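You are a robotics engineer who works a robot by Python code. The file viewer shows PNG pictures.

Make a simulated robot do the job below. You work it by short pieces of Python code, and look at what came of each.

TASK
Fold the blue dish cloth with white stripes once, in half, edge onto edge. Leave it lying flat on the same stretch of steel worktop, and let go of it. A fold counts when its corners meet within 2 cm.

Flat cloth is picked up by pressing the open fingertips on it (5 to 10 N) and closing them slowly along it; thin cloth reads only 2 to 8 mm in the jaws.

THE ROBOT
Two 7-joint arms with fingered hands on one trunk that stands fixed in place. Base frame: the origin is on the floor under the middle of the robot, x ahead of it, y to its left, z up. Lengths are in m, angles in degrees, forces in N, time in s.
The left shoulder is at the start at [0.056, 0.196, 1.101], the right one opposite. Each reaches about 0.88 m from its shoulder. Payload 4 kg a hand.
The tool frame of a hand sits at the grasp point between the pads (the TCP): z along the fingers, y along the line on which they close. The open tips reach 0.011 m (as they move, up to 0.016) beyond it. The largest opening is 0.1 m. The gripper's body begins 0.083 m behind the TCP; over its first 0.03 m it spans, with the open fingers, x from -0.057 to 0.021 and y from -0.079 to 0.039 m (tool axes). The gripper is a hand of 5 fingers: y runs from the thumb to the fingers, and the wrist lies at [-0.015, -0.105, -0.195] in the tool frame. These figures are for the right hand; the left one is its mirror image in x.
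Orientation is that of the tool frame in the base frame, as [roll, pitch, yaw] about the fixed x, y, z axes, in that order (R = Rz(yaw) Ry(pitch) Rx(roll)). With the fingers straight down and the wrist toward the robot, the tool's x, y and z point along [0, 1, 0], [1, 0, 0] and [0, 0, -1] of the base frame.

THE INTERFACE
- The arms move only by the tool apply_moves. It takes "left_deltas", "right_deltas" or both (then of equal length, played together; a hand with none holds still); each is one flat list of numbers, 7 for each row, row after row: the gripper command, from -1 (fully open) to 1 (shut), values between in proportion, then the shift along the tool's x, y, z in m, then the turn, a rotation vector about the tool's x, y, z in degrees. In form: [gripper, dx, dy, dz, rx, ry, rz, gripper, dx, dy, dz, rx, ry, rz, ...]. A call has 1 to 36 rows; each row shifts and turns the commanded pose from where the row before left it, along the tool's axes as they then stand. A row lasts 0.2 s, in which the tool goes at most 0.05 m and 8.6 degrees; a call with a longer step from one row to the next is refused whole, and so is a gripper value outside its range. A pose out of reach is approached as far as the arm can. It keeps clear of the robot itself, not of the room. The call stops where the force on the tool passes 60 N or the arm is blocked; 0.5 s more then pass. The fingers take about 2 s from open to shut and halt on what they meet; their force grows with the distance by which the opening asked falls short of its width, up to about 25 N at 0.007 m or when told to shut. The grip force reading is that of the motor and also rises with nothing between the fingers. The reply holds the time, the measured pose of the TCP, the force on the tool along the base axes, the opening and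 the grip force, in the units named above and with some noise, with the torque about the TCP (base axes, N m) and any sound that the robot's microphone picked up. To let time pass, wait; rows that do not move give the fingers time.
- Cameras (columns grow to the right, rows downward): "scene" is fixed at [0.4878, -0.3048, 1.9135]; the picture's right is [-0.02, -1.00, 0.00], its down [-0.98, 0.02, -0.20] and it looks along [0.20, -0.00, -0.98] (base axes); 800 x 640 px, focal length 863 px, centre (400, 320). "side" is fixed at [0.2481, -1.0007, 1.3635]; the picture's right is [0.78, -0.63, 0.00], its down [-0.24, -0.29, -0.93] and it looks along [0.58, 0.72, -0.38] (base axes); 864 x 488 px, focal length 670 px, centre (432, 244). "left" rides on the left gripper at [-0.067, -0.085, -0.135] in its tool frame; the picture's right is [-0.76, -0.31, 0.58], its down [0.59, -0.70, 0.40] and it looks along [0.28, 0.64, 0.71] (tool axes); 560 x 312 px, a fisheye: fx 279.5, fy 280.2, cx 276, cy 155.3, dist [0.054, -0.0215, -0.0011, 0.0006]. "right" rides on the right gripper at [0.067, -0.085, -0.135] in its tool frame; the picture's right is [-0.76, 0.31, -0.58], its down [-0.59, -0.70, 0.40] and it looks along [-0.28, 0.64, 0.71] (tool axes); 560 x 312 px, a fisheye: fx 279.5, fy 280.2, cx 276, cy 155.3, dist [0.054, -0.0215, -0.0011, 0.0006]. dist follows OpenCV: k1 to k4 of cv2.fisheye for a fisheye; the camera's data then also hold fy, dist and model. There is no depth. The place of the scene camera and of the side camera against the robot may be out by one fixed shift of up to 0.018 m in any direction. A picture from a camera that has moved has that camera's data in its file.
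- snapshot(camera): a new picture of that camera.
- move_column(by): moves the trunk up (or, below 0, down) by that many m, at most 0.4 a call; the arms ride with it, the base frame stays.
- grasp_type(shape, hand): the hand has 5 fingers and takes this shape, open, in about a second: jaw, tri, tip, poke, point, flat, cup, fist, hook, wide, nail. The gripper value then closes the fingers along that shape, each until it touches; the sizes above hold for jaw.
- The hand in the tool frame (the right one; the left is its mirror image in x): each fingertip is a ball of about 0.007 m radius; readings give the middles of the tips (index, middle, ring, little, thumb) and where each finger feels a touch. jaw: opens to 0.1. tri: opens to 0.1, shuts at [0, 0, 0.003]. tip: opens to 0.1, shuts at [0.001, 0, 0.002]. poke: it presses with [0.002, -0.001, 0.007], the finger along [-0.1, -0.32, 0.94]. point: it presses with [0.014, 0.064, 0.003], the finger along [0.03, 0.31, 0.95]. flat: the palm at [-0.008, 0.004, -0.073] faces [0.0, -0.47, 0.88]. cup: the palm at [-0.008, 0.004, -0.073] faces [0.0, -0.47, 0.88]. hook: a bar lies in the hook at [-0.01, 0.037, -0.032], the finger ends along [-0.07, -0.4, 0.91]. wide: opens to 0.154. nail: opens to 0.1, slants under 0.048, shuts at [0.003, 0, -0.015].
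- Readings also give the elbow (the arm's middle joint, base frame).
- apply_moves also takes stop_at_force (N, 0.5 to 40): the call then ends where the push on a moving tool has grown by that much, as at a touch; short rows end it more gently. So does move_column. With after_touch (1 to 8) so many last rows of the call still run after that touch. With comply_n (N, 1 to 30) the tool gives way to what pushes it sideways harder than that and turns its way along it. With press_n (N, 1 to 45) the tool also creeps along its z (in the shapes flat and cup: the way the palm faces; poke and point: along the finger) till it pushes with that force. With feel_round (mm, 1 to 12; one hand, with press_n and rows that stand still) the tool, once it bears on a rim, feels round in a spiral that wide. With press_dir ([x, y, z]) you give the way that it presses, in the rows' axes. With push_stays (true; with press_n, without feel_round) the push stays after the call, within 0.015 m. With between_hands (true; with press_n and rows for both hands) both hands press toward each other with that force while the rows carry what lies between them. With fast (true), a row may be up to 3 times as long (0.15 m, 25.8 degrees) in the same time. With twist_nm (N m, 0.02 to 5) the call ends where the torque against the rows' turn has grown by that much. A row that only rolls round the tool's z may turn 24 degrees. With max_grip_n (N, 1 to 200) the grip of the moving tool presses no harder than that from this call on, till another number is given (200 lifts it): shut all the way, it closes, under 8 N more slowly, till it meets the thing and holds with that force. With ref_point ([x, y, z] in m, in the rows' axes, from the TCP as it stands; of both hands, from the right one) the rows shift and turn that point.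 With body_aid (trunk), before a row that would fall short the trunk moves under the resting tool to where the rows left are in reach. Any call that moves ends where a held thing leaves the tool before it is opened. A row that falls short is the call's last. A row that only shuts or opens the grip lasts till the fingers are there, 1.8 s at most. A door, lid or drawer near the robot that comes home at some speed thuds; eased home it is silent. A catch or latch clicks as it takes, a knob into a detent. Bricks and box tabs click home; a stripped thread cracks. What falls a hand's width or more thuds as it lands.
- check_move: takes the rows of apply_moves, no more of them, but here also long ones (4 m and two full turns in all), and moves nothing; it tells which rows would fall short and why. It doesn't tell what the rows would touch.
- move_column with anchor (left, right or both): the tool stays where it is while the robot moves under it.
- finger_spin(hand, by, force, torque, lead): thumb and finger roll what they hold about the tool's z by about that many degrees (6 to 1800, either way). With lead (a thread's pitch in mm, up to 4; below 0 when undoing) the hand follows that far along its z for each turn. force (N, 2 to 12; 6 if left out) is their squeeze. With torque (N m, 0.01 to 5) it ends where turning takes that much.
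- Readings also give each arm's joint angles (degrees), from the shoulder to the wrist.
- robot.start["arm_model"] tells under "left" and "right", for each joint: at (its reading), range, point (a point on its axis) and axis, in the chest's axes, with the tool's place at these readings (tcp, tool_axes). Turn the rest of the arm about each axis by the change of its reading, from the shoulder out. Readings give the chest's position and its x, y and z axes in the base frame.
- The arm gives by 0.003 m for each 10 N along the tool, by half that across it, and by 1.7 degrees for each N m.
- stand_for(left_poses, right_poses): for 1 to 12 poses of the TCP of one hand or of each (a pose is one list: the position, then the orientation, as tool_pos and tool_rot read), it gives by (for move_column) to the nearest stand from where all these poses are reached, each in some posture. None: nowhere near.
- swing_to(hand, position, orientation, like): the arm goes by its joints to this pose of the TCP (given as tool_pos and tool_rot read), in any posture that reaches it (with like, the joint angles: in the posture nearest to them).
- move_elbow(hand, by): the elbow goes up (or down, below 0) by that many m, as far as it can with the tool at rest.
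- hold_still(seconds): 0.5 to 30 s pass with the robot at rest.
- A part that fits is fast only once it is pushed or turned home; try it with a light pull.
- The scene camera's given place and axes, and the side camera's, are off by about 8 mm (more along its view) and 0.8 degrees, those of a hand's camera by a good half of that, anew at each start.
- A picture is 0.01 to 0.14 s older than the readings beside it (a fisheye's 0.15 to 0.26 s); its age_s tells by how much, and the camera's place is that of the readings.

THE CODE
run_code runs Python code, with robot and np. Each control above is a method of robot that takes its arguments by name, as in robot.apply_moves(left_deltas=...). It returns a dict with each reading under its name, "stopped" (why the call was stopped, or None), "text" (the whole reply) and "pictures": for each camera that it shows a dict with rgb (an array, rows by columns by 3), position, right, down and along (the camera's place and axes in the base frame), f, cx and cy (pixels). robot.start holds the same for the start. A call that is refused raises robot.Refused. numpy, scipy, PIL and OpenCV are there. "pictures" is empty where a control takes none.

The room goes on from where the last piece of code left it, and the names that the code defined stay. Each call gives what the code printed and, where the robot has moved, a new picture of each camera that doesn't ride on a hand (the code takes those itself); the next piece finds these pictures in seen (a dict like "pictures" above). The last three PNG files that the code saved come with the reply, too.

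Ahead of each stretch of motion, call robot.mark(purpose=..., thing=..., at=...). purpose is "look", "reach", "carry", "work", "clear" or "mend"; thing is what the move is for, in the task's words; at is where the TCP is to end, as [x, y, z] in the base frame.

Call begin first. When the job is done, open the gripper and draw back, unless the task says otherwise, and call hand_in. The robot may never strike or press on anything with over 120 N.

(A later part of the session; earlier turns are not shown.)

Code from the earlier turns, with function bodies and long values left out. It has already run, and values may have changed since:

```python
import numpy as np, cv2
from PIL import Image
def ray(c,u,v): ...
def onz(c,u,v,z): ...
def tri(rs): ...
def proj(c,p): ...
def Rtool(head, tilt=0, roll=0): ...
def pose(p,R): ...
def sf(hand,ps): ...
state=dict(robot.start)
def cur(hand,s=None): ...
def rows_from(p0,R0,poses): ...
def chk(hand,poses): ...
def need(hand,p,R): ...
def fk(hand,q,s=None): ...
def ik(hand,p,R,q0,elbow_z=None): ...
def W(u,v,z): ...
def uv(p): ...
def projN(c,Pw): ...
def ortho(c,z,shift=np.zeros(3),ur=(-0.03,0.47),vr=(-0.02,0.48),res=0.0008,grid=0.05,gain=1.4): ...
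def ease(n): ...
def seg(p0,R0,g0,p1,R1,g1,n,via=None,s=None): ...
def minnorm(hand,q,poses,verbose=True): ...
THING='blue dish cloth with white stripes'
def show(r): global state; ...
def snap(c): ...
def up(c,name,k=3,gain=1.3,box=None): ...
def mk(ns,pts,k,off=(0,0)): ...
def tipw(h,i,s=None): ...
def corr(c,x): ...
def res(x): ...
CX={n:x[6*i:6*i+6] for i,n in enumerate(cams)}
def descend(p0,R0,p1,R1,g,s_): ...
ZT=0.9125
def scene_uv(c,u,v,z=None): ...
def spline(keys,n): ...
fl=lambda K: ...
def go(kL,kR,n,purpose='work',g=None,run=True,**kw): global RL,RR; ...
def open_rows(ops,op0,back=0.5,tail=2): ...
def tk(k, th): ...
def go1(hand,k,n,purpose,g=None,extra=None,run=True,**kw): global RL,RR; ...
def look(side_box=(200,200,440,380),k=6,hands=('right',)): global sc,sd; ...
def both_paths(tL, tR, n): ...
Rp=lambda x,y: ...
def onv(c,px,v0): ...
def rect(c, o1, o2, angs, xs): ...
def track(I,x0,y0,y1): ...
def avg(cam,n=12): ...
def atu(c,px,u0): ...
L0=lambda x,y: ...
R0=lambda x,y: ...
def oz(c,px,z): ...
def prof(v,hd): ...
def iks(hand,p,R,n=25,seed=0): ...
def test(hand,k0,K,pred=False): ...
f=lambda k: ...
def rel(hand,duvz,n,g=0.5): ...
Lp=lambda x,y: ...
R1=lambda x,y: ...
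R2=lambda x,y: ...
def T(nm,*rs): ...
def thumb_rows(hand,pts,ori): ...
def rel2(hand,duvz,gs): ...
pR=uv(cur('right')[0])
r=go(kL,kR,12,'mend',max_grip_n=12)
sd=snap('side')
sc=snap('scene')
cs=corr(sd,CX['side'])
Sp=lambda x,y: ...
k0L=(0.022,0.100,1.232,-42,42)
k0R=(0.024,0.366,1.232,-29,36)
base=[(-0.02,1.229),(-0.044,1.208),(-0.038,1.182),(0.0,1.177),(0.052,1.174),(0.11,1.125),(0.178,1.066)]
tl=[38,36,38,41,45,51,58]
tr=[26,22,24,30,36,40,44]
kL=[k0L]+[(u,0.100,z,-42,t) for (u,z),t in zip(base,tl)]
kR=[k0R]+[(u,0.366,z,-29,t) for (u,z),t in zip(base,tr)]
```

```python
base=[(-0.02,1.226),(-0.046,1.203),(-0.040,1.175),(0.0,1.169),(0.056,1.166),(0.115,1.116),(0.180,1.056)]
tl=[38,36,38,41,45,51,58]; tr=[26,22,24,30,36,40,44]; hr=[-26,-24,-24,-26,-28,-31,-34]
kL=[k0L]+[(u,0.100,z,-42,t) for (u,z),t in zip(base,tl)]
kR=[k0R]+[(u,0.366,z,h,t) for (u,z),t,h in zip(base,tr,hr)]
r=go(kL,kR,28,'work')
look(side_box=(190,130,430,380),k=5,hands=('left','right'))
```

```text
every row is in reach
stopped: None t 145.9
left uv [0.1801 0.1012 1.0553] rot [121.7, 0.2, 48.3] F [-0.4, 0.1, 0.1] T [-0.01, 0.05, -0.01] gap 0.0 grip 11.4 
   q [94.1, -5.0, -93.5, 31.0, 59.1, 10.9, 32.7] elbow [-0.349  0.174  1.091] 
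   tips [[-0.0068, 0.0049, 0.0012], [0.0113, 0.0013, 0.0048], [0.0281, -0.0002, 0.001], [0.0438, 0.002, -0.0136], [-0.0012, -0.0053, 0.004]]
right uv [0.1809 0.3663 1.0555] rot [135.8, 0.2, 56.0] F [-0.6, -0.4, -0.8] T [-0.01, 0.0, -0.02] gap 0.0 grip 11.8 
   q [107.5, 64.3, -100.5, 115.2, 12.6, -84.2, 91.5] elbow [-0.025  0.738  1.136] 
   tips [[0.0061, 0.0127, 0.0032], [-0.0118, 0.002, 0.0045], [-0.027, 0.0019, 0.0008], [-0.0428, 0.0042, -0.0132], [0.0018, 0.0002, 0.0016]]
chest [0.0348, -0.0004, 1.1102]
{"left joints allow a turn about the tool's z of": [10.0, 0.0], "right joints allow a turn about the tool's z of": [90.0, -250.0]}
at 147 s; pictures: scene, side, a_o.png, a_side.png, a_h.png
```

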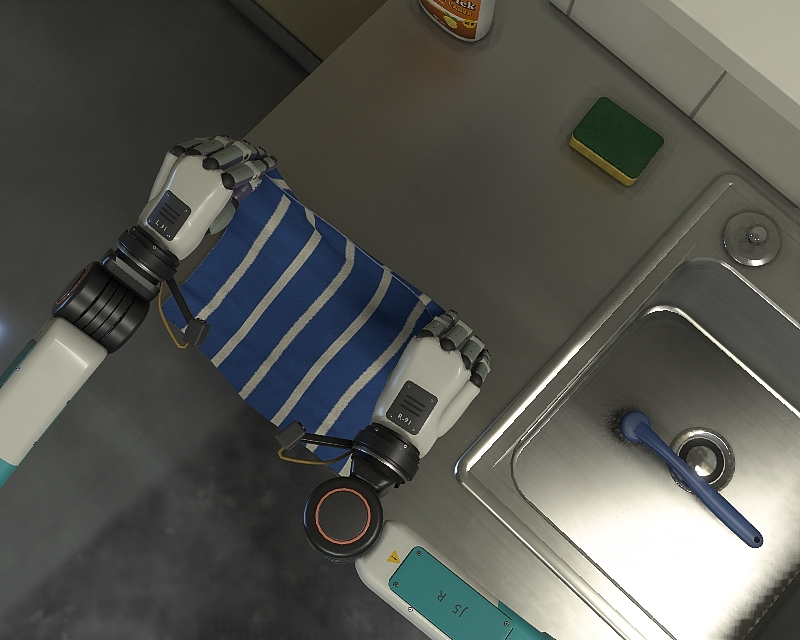

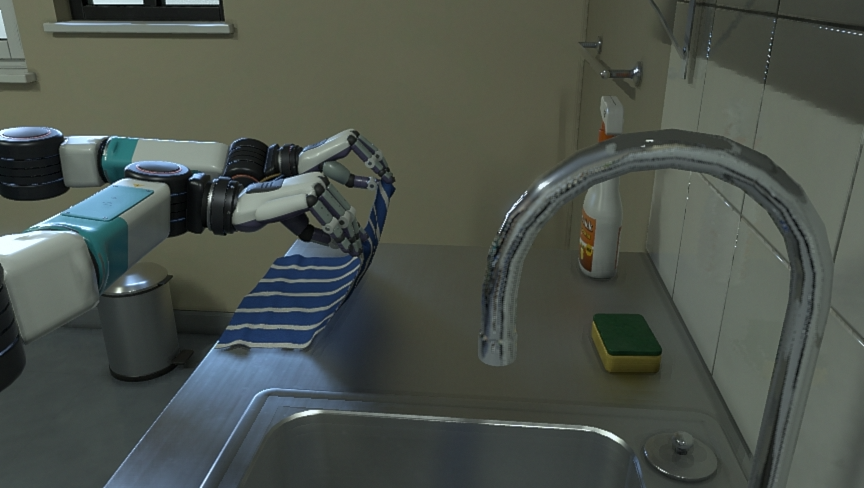

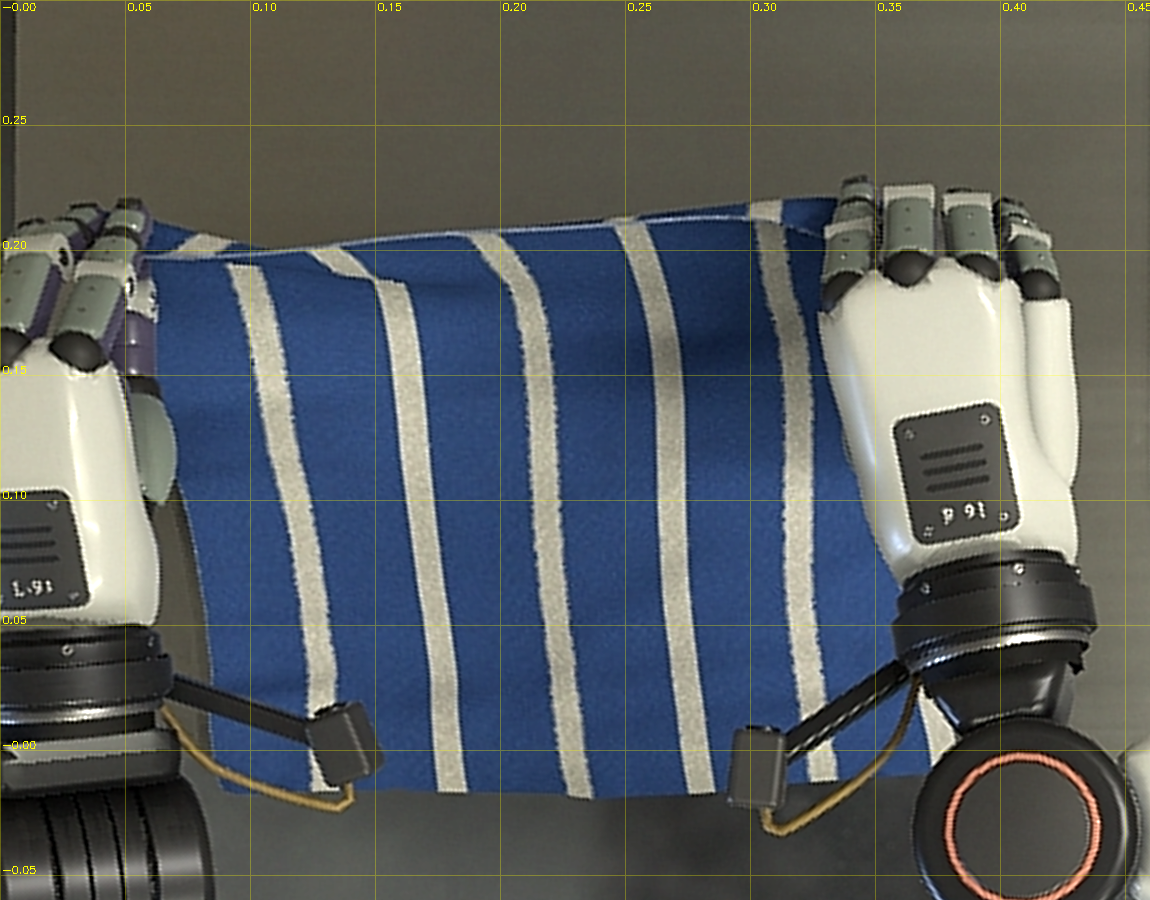

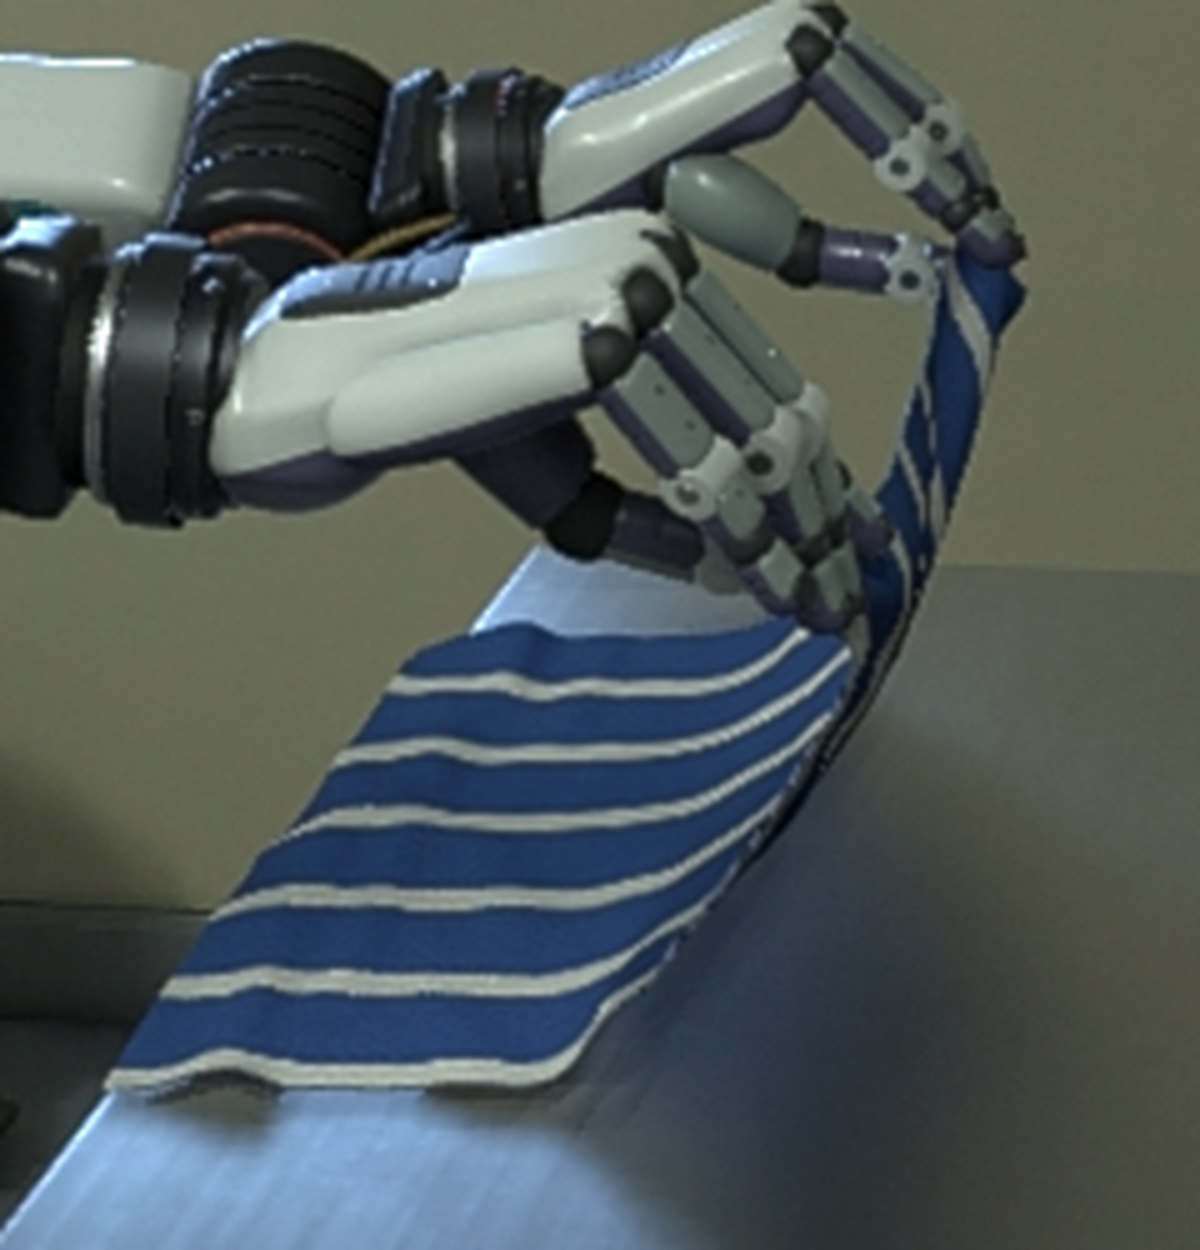

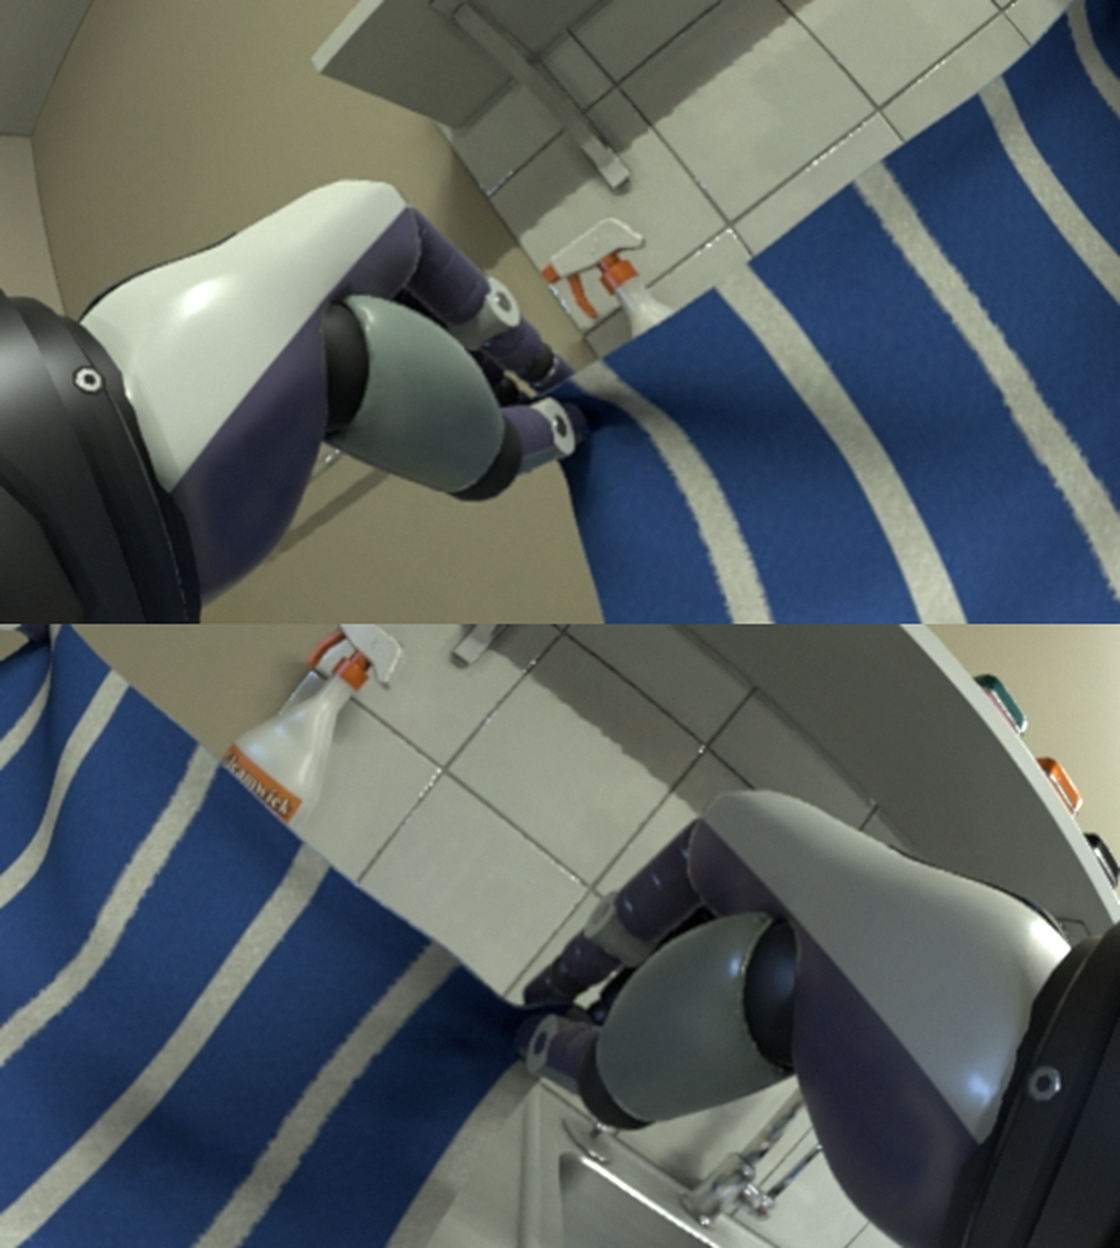

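```python
k0L=kL[-1]; k0R=kR[-1]
kL=[k0L,(0.150,0.1005,1.052,-42,54),(0.113,0.1015,1.043,-42,50),(0.082,0.1025,1.018,-42,46)]
kR=[k0R,(0.153,0.3665,1.052,-34,42),(0.119,0.3675,1.043,-33,39),(0.088,0.3685,1.018,-32,37)]
r=go(kL,kR,10,'work')
look(side_box=(170,160,410,380),k=5.5,hands=('left','right'))
```

```text
every row is in reach
stopped: None t 149.1
left uv [0.0827 0.1035 1.0172] rot [133.7, 0.1, 47.8] F [-0.2, 0.3, -0.3] T [-0.01, -0.02, 0.0] gap 0.0 grip 11.5 
   q [78.8, 14.7, -62.2, 72.7, 44.8, -23.3, 20.1] elbow [-0.443  0.093  1.005] 
   tips [[-0.0068, 0.0049, 0.0012], [0.0113, 0.0013, 0.0048], [0.0281, -0.0002, 0.001], [0.0438, 0.002, -0.0136], [-0.0012, -0.0053, 0.004]]
right uv [0.0899 0.3697 1.0159] rot [143.1, 0.0, 57.8] F [0.8, 0.3, 0.3] T [0.01, 0.02, 0.0] gap 0.0 grip 12.0 
   q [108.3, 64.1, -100.3, 130.1, 20.1, -96.4, 95.2] elbow [-0.022  0.735  1.13 ] 
   tips [[0.0061, 0.0127, 0.0032], [-0.0118, 0.002, 0.0045], [-0.027, 0.0019, 0.0008], [-0.0428, 0.0042, -0.0132], [0.0018, 0.0002, 0.0016]]
chest [0.0385, -0.0002, 1.1005]
{"left joints allow a turn about the tool's z of": [0.0, -140.0], "right joints allow a turn about the tool's z of": [70.0, -270.0]}
at 151 s; pictures: scene, side, a_o.png, a_side.png, a_h.png
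```

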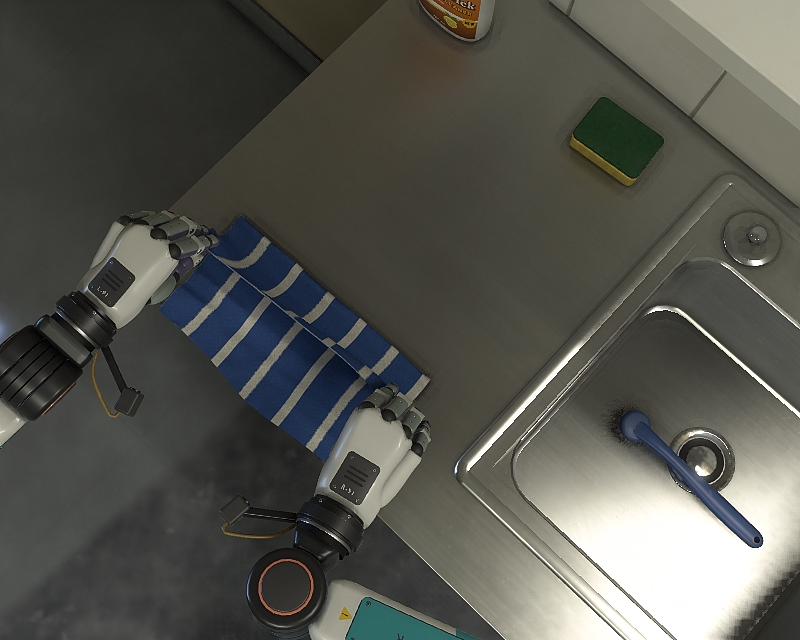

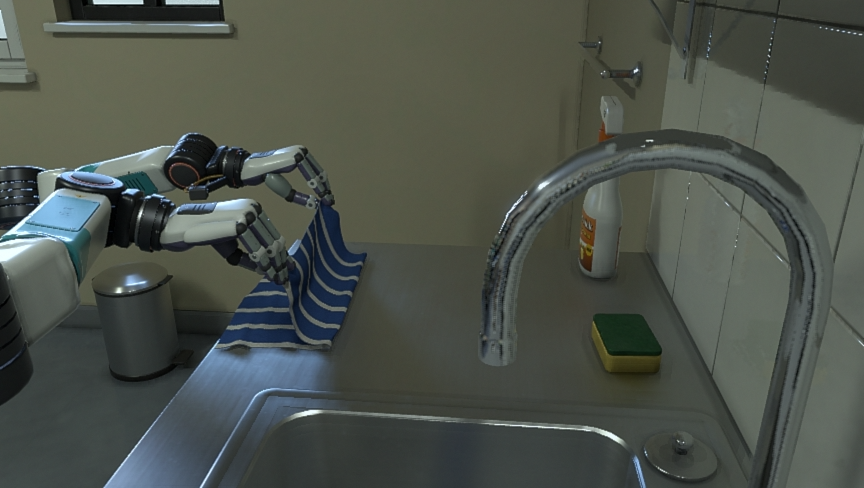

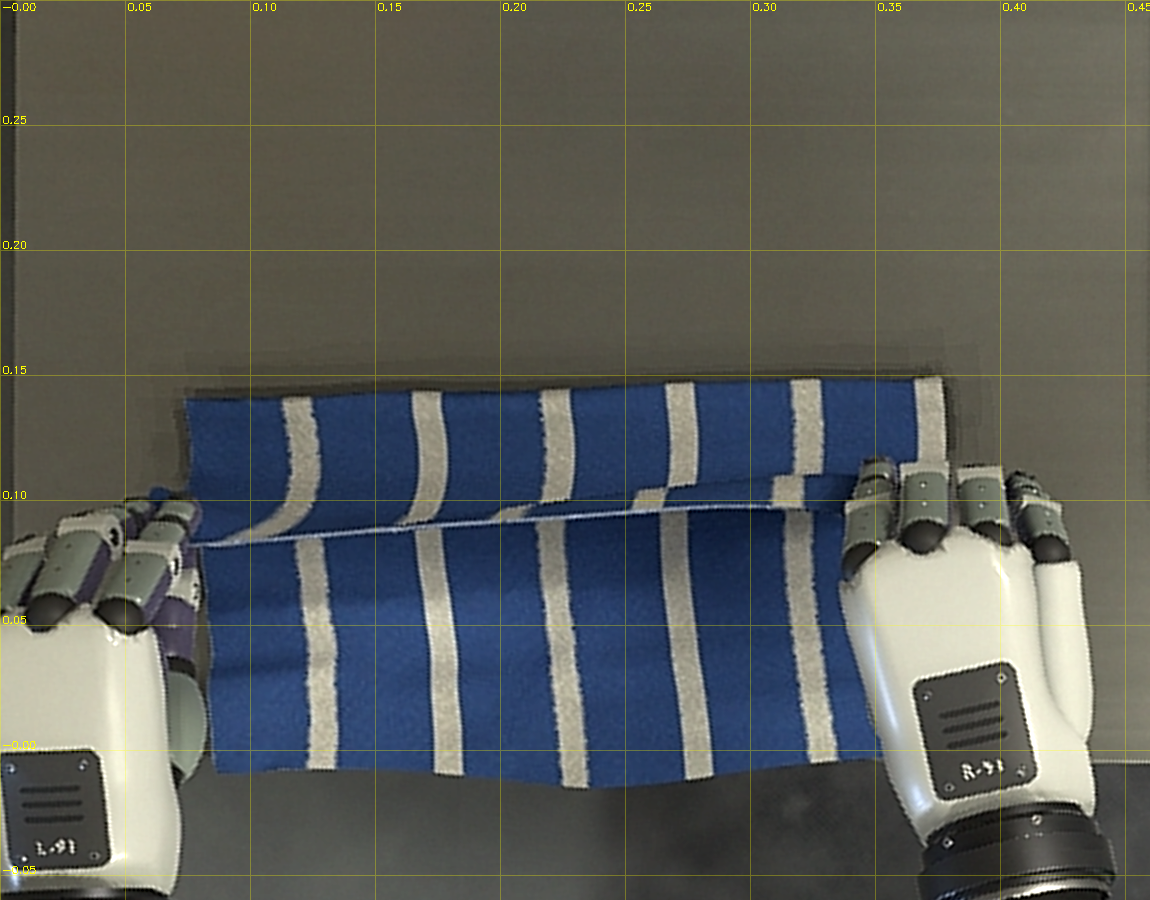

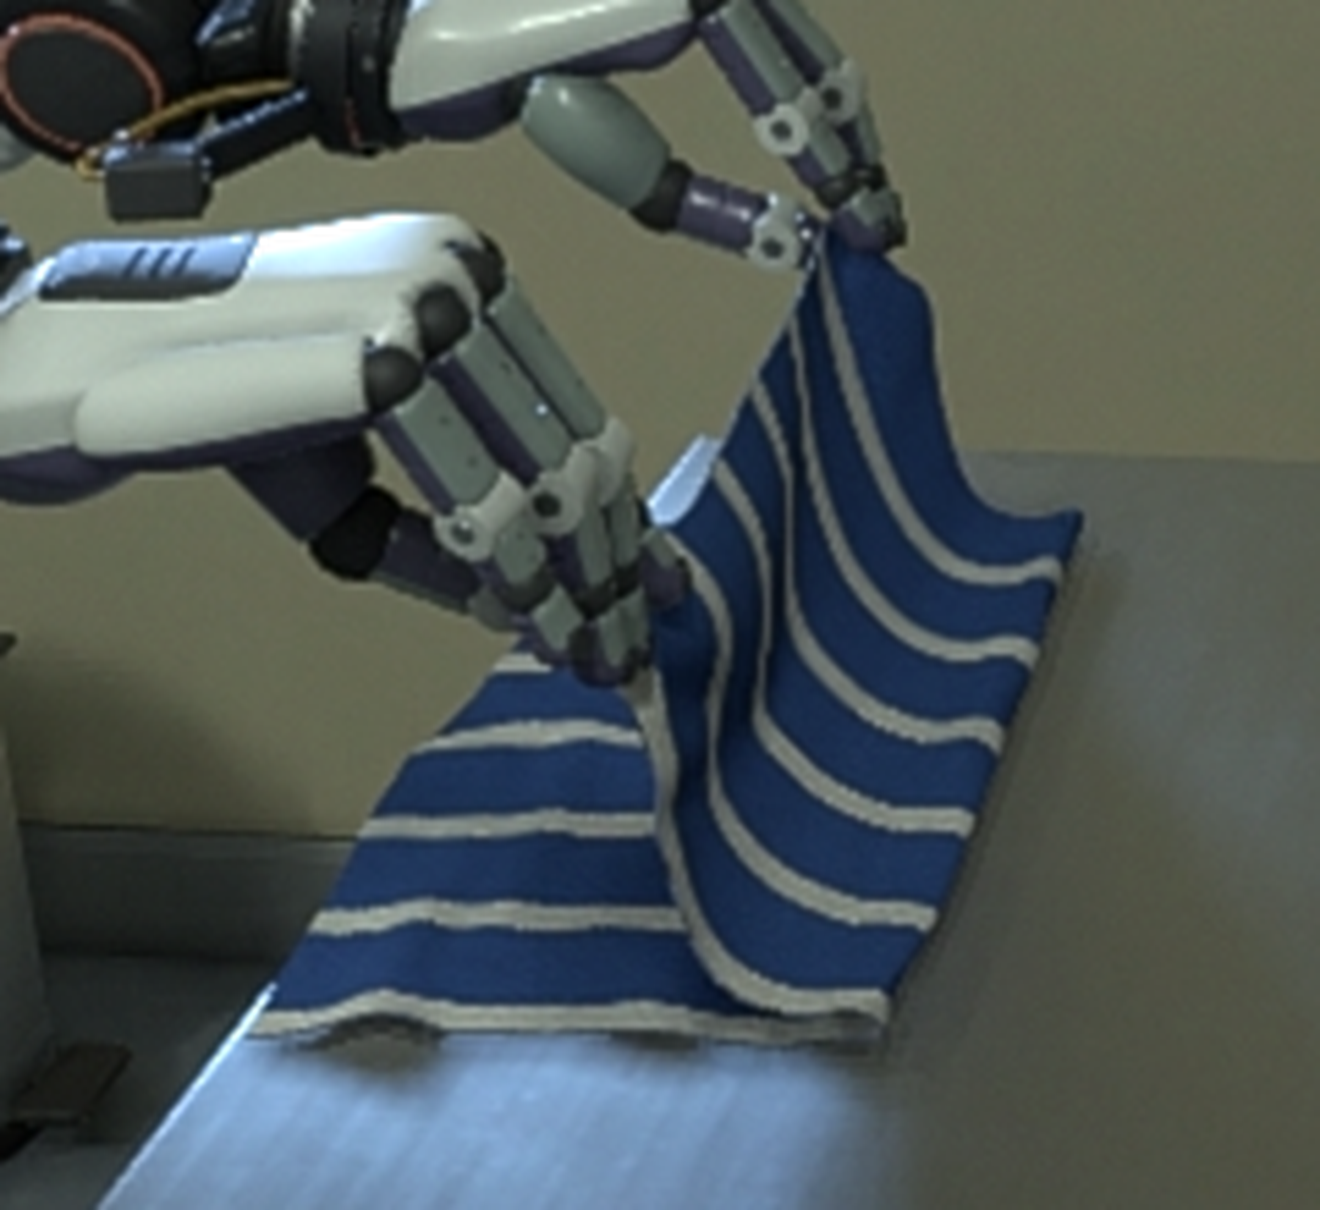

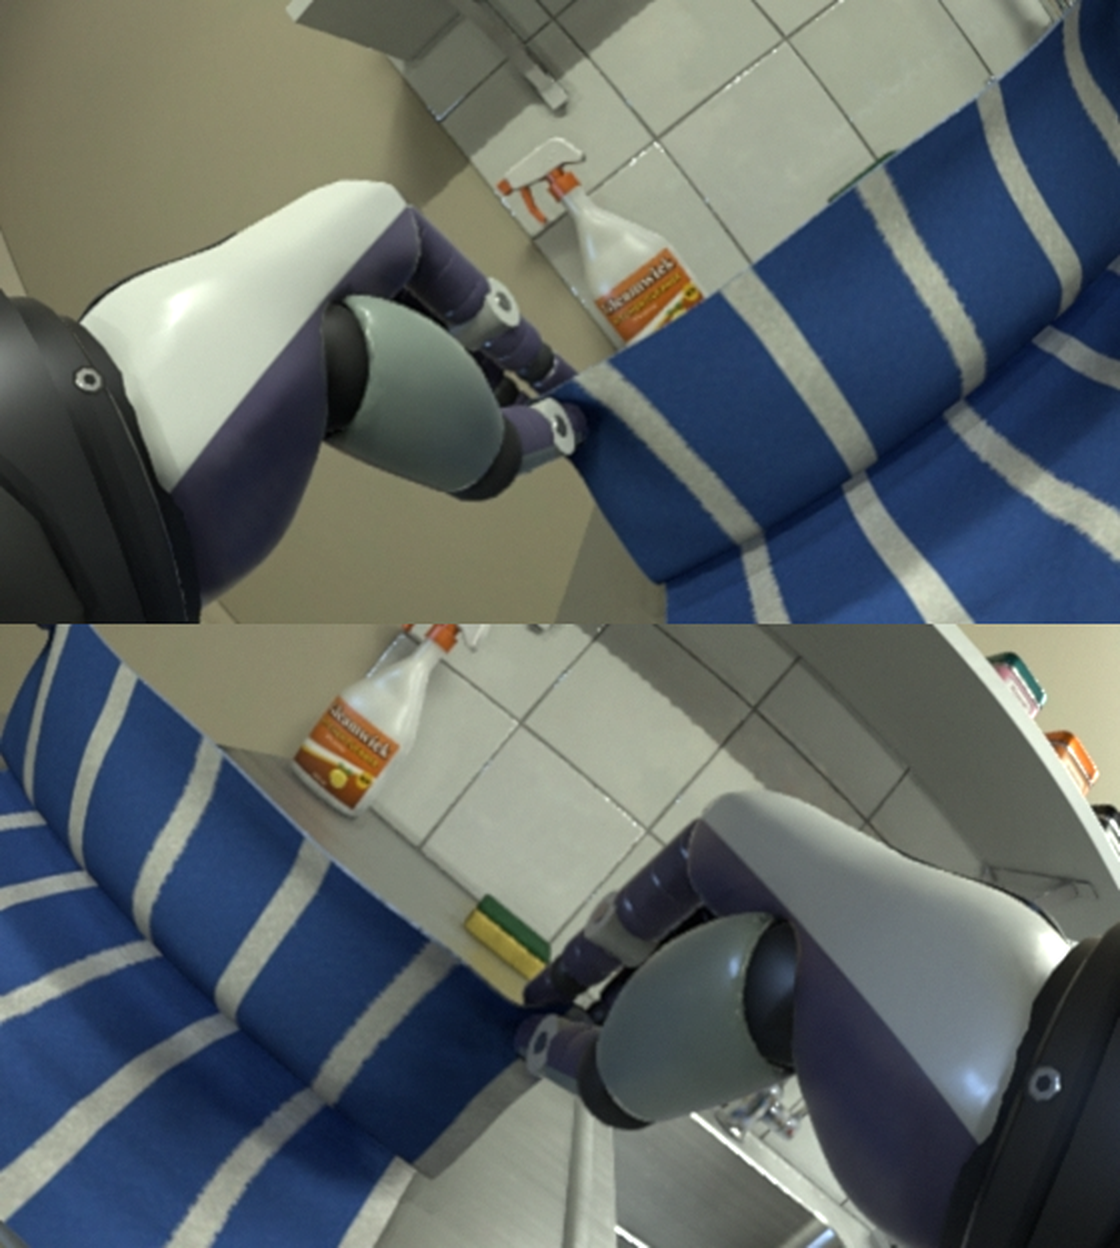

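```python
k0L=kL[-1]; k0R=kR[-1]
kL=[k0L,(0.070,0.1025,1.016,-42,45),(0.046,0.1025,0.994,-42,44),(0.024,0.1025,0.969,-42,44)]
kR=[k0R,(0.078,0.3685,1.016,-31,36),(0.054,0.3685,0.994,-30,35),(0.032,0.3685,0.969,-28,35)]
print(test('right',k0R,kR[1:]+[(0.011,0.3685,0.932,-26,37),(-0.02,0.3685,0.928,-24,45)],pred=True))
r=go(kL,kR,9,'work')
look(side_box=(150,190,390,380),k=6,hands=('left','right'))
```

```text
[0.078 0.368 1.016] [ 108.   64. -100.  132.   21.  -97.   95.] elbow [-0.024  0.735  1.127] err 0.0
[0.054 0.368 0.994] [ 106.   63. -101.  135.   20.  -99.   99.] elbow [-0.022  0.729  1.121] err 0.0
[0.032 0.368 0.969] [ 103.   63. -103.  139.   16. -101.  101.] elbow [-0.02   0.725  1.111] err 0.0
[0.011 0.368 0.932] [  98.   61. -108.  141.    6. -103.  106.] elbow [-0.018  0.715  1.093] err 0.0
[-0.02   0.368  0.928] [  95.   56. -114.  144.   -8. -112.  108.] elbow [-0.015  0.691  1.076] err 0.0033
every row is in reach
every row is in reach
stopped: None t 152.8
left uv [0.025  0.1055 0.9684] rot [135.4, 0.0, 48.1] F [0.3, -0.3, -0.2] T [0.0, -0.03, 0.01] gap 0.0 grip 12.0 
   q [69.4, 22.9, -59.0, 86.7, 37.5, -26.7, 24.1] elbow [-0.499  0.082  0.962] 
   tips [[-0.0068, 0.0049, 0.0012], [0.0113, 0.0013, 0.0048], [0.0281, -0.0002, 0.001], [0.0438, 0.002, -0.0136], [-0.0012, -0.0053, 0.004]]
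right uv [0.0335 0.3687 0.969 ] rot [145.0, 0.1, 61.7] F [0.8, 0.1, -0.3] T [-0.01, 0.01, 0.0] gap 0.0 grip 12.7 
   q [102.2, 63.0, -102.0, 138.4, 15.7, -100.8, 100.7] elbow [-0.021  0.727  1.106] 
   tips [[0.0061, 0.0127, 0.0032], [-0.0118, 0.002, 0.0045], [-0.027, 0.0019, 0.0008], [-0.0428, 0.0042, -0.0132], [0.0018, 0.0002, 0.0016]]
chest [0.0383, -0.0001, 1.1005]
{"left joints allow a turn about the tool's z of": [10.0, -200.0], "right joints allow a turn about the tool's z of": [20.0, -290.0]}
at 155 s; pictures: scene, side, a_o.png, a_side.png, a_h.png
```

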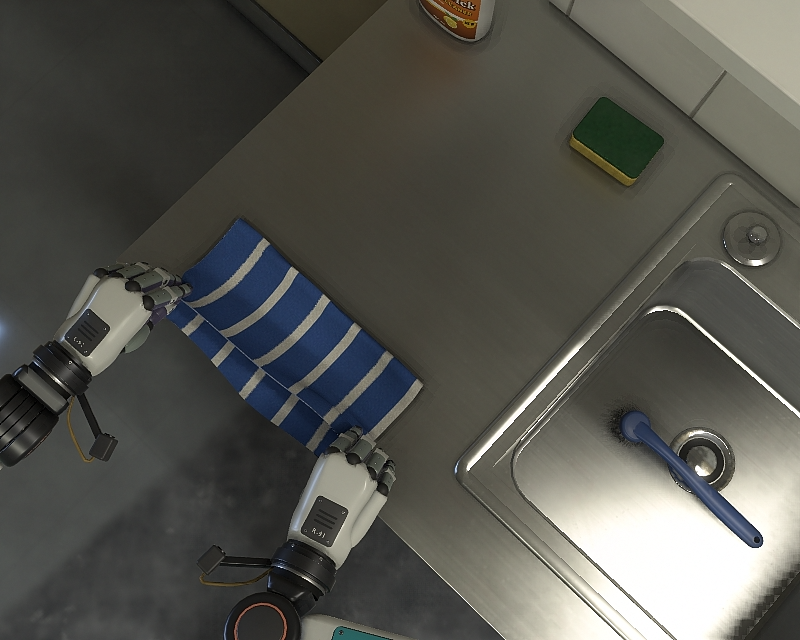

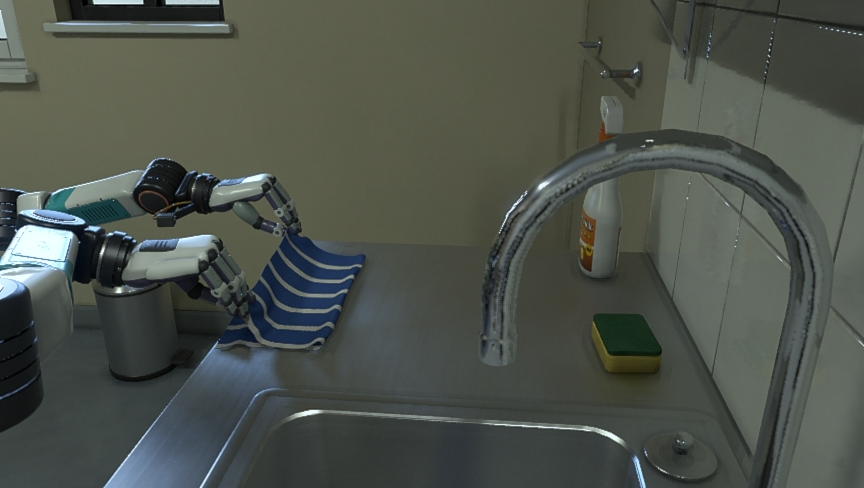

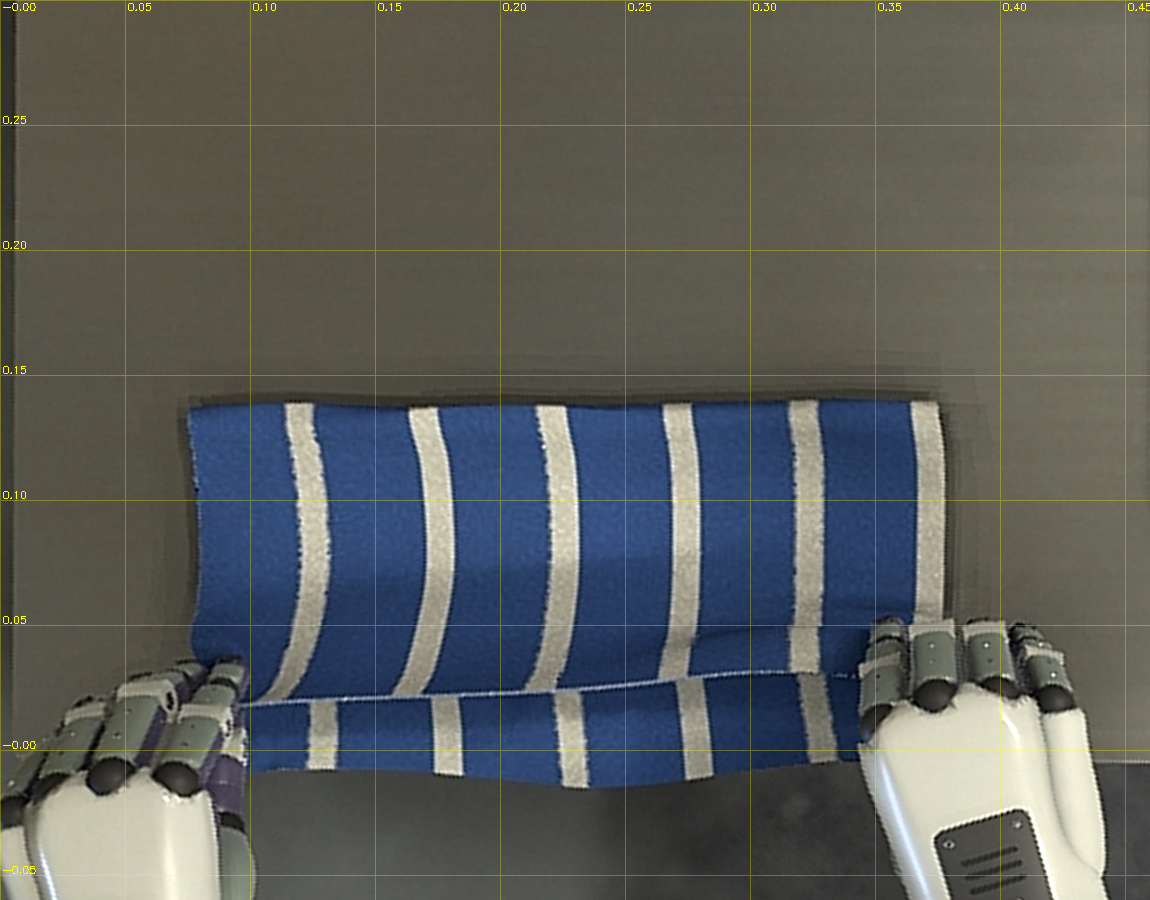

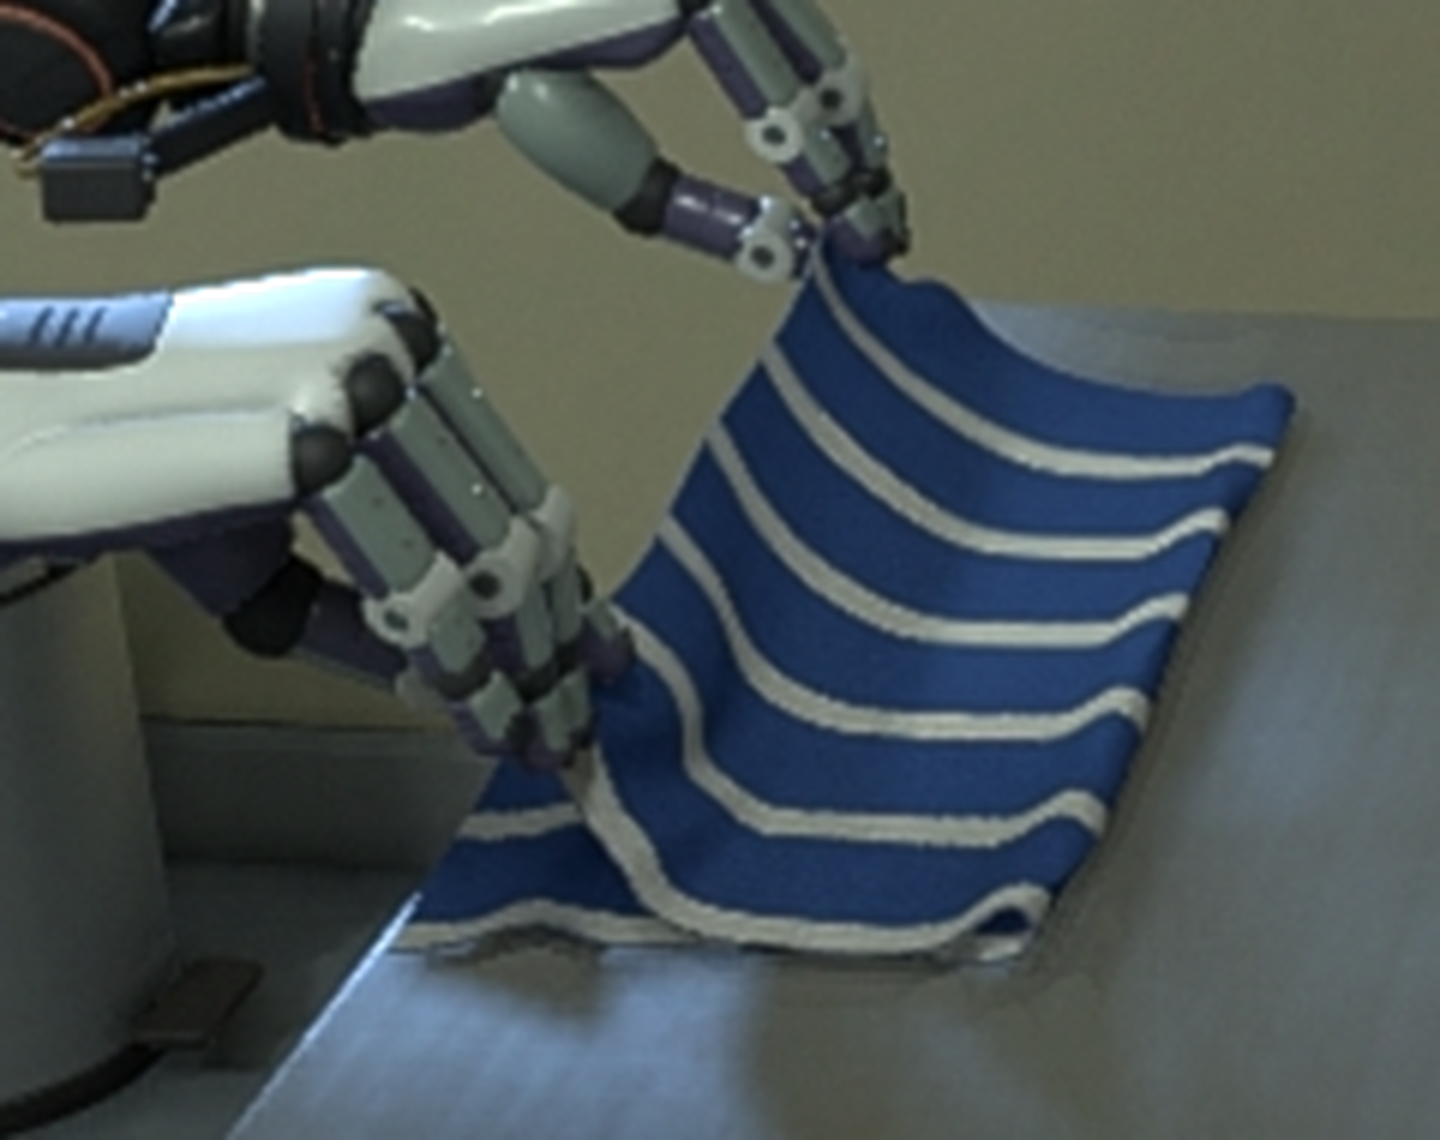

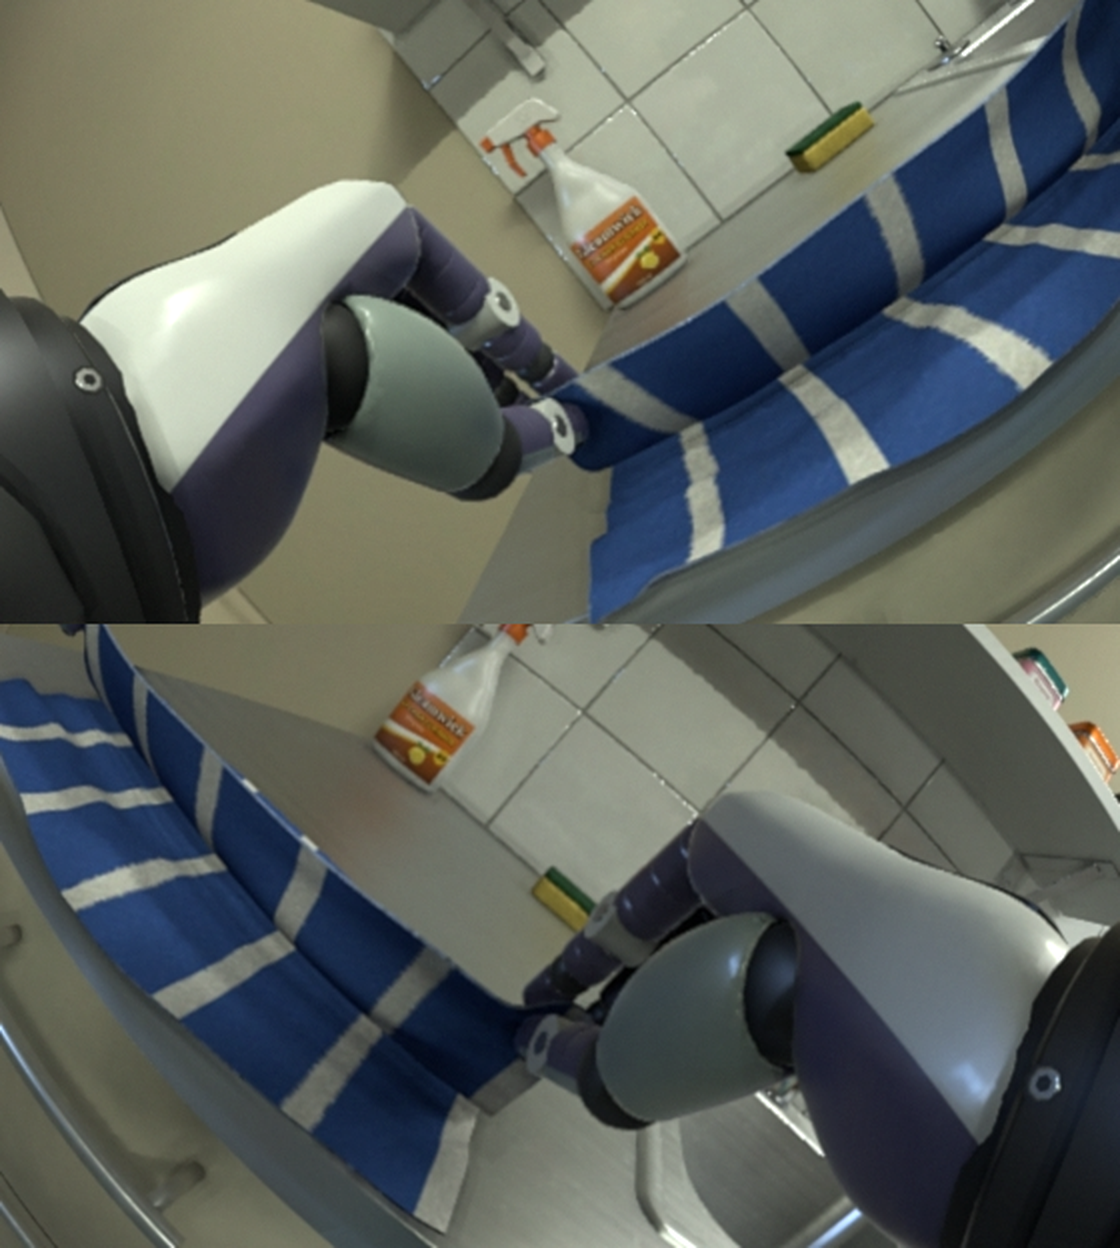

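```python
cs=corr(sd,CX['side']); Sp=lambda x,y:(150+x/6,190+y/6)
def trace(nm,pts,vs):
    P=np.array([onv(cs,Sp(*p),v) for p,v in zip(pts,np.interp(np.linspace(0,1,len(pts)),[0,1],vs))])
    L=np.linalg.norm(np.diff(P[:,[0,2]],axis=0),axis=1).sum(); print(nm,P[:,[0,2]].round(3).tolist(),'len to last',round(L,4),'flat hem u',round(P[-1,0]-L,4))
trace('S5',[(612,606),(650,635),(685,685),(695,750),(730,800),(770,825),(850,828),(960,830)],[0.322,0.322])
trace('S1',[(818,250),(850,310),(900,370),(960,420),(1030,455),(1100,465),(1180,465)],[0.127,0.125])
trace('S3',[(712,428),(750,495),(800,560),(860,605),(930,630),(1080,635)],[0.226,0.225])
print('bottom right corner',oz(cs,Sp(385,950),0.912))
```

```text
S5 [[0.032, 0.965], [0.04, 0.958], [0.047, 0.946], [0.048, 0.93], [0.055, 0.917], [0.064, 0.911], [0.082, 0.912], [0.107, 0.912]] len to last 0.1088 flat hem u -0.0016
S1 [[0.021, 0.974], [0.028, 0.957], [0.04, 0.94], [0.056, 0.926], [0.074, 0.916], [0.093, 0.914], [0.115, 0.915]] len to last 0.122 flat hem u -0.007
S3 [[0.024, 0.966], [0.032, 0.948], [0.042, 0.931], [0.057, 0.919], [0.074, 0.913], [0.111, 0.913]] len to last 0.1138 flat hem u -0.0024
bottom right corner [-9.000e-04  3.836e-01  9.120e-01]
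at 155 s; pictures: none, as the robot has not moved
```

```python
k0L=kL[-1]; k0R=kR[-1]
kL=[k0L,(0.0115,0.102,0.950,-42,44),(0.005,0.1015,0.934,-42,44)]
kR=[k0R,(0.0185,0.3685,0.949,-27.5,36),(0.010,0.3685,0.929,-27,37)]
r=go(kL,kR,6,'work')
for h in ['left','right']: print(h,[uv(tipw(h,i)).round(4) for i in range(5)])
look(side_box=(150,200,390,380),k=6,hands=('left','right'))
```

```text
every row is in reach
stopped: None t 159.2
left uv [0.0048 0.1035 0.933 ] rot [135.4, -0.1, 48.2] F [-0.5, 0.1, 0.6] T [0.0, -0.01, 0.02] gap 0.0 grip 12.2 
   q [64.2, 25.4, -58.8, 89.3, 34.1, -24.0, 25.0] elbow [-0.521  0.081  0.939] 
   tips [[-0.0068, 0.0049, 0.0012], [0.0113, 0.0013, 0.0048], [0.0281, -0.0002, 0.001], [0.0438, 0.002, -0.0136], [-0.0012, -0.0053, 0.004]]
right uv [0.0094 0.3692 0.9294] rot [143.1, 0.0, 63.1] F [0.4, -0.5, 0.2] T [0.03, -0.02, 0.0] gap 0.0 grip 12.3 
   q [96.5, 60.0, -107.6, 140.2, 5.6, -104.2, 106.2] elbow [-0.018  0.712  1.09 ] 
   tips [[0.0061, 0.0127, 0.0032], [-0.0118, 0.002, 0.0045], [-0.027, 0.0019, 0.0008], [-0.0428, 0.0042, -0.0132], [0.0018, 0.0002, 0.0016]]
chest [0.0369, -0.0004, 1.103]
{"left joints allow a turn about the tool's z of": [10.0, -100.0], "right joints allow a turn about the tool's z of": [10.0, -300.0]}
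left [array([0.0094, 0.1101, 0.9356]), array([0.0085, 0.092 , 0.9305]), array([0.0039, 0.0754, 0.9322]), array([-0.0055,  0.0602,  0.9442]), array([0.0038, 0.1048, 0.9264])]
right [array([0.0191, 0.3597, 0.9345]), array([0.0171, 0.3791, 0.927 ]), array([0.0195, 0.3943, 0.9299]), array([0.0181, 0.4114, 0.9425]), array([0.0099, 0.3672, 0.9282])]
at 162 s; pictures: scene, side, a_o.png, a_side.png, a_h.png
```

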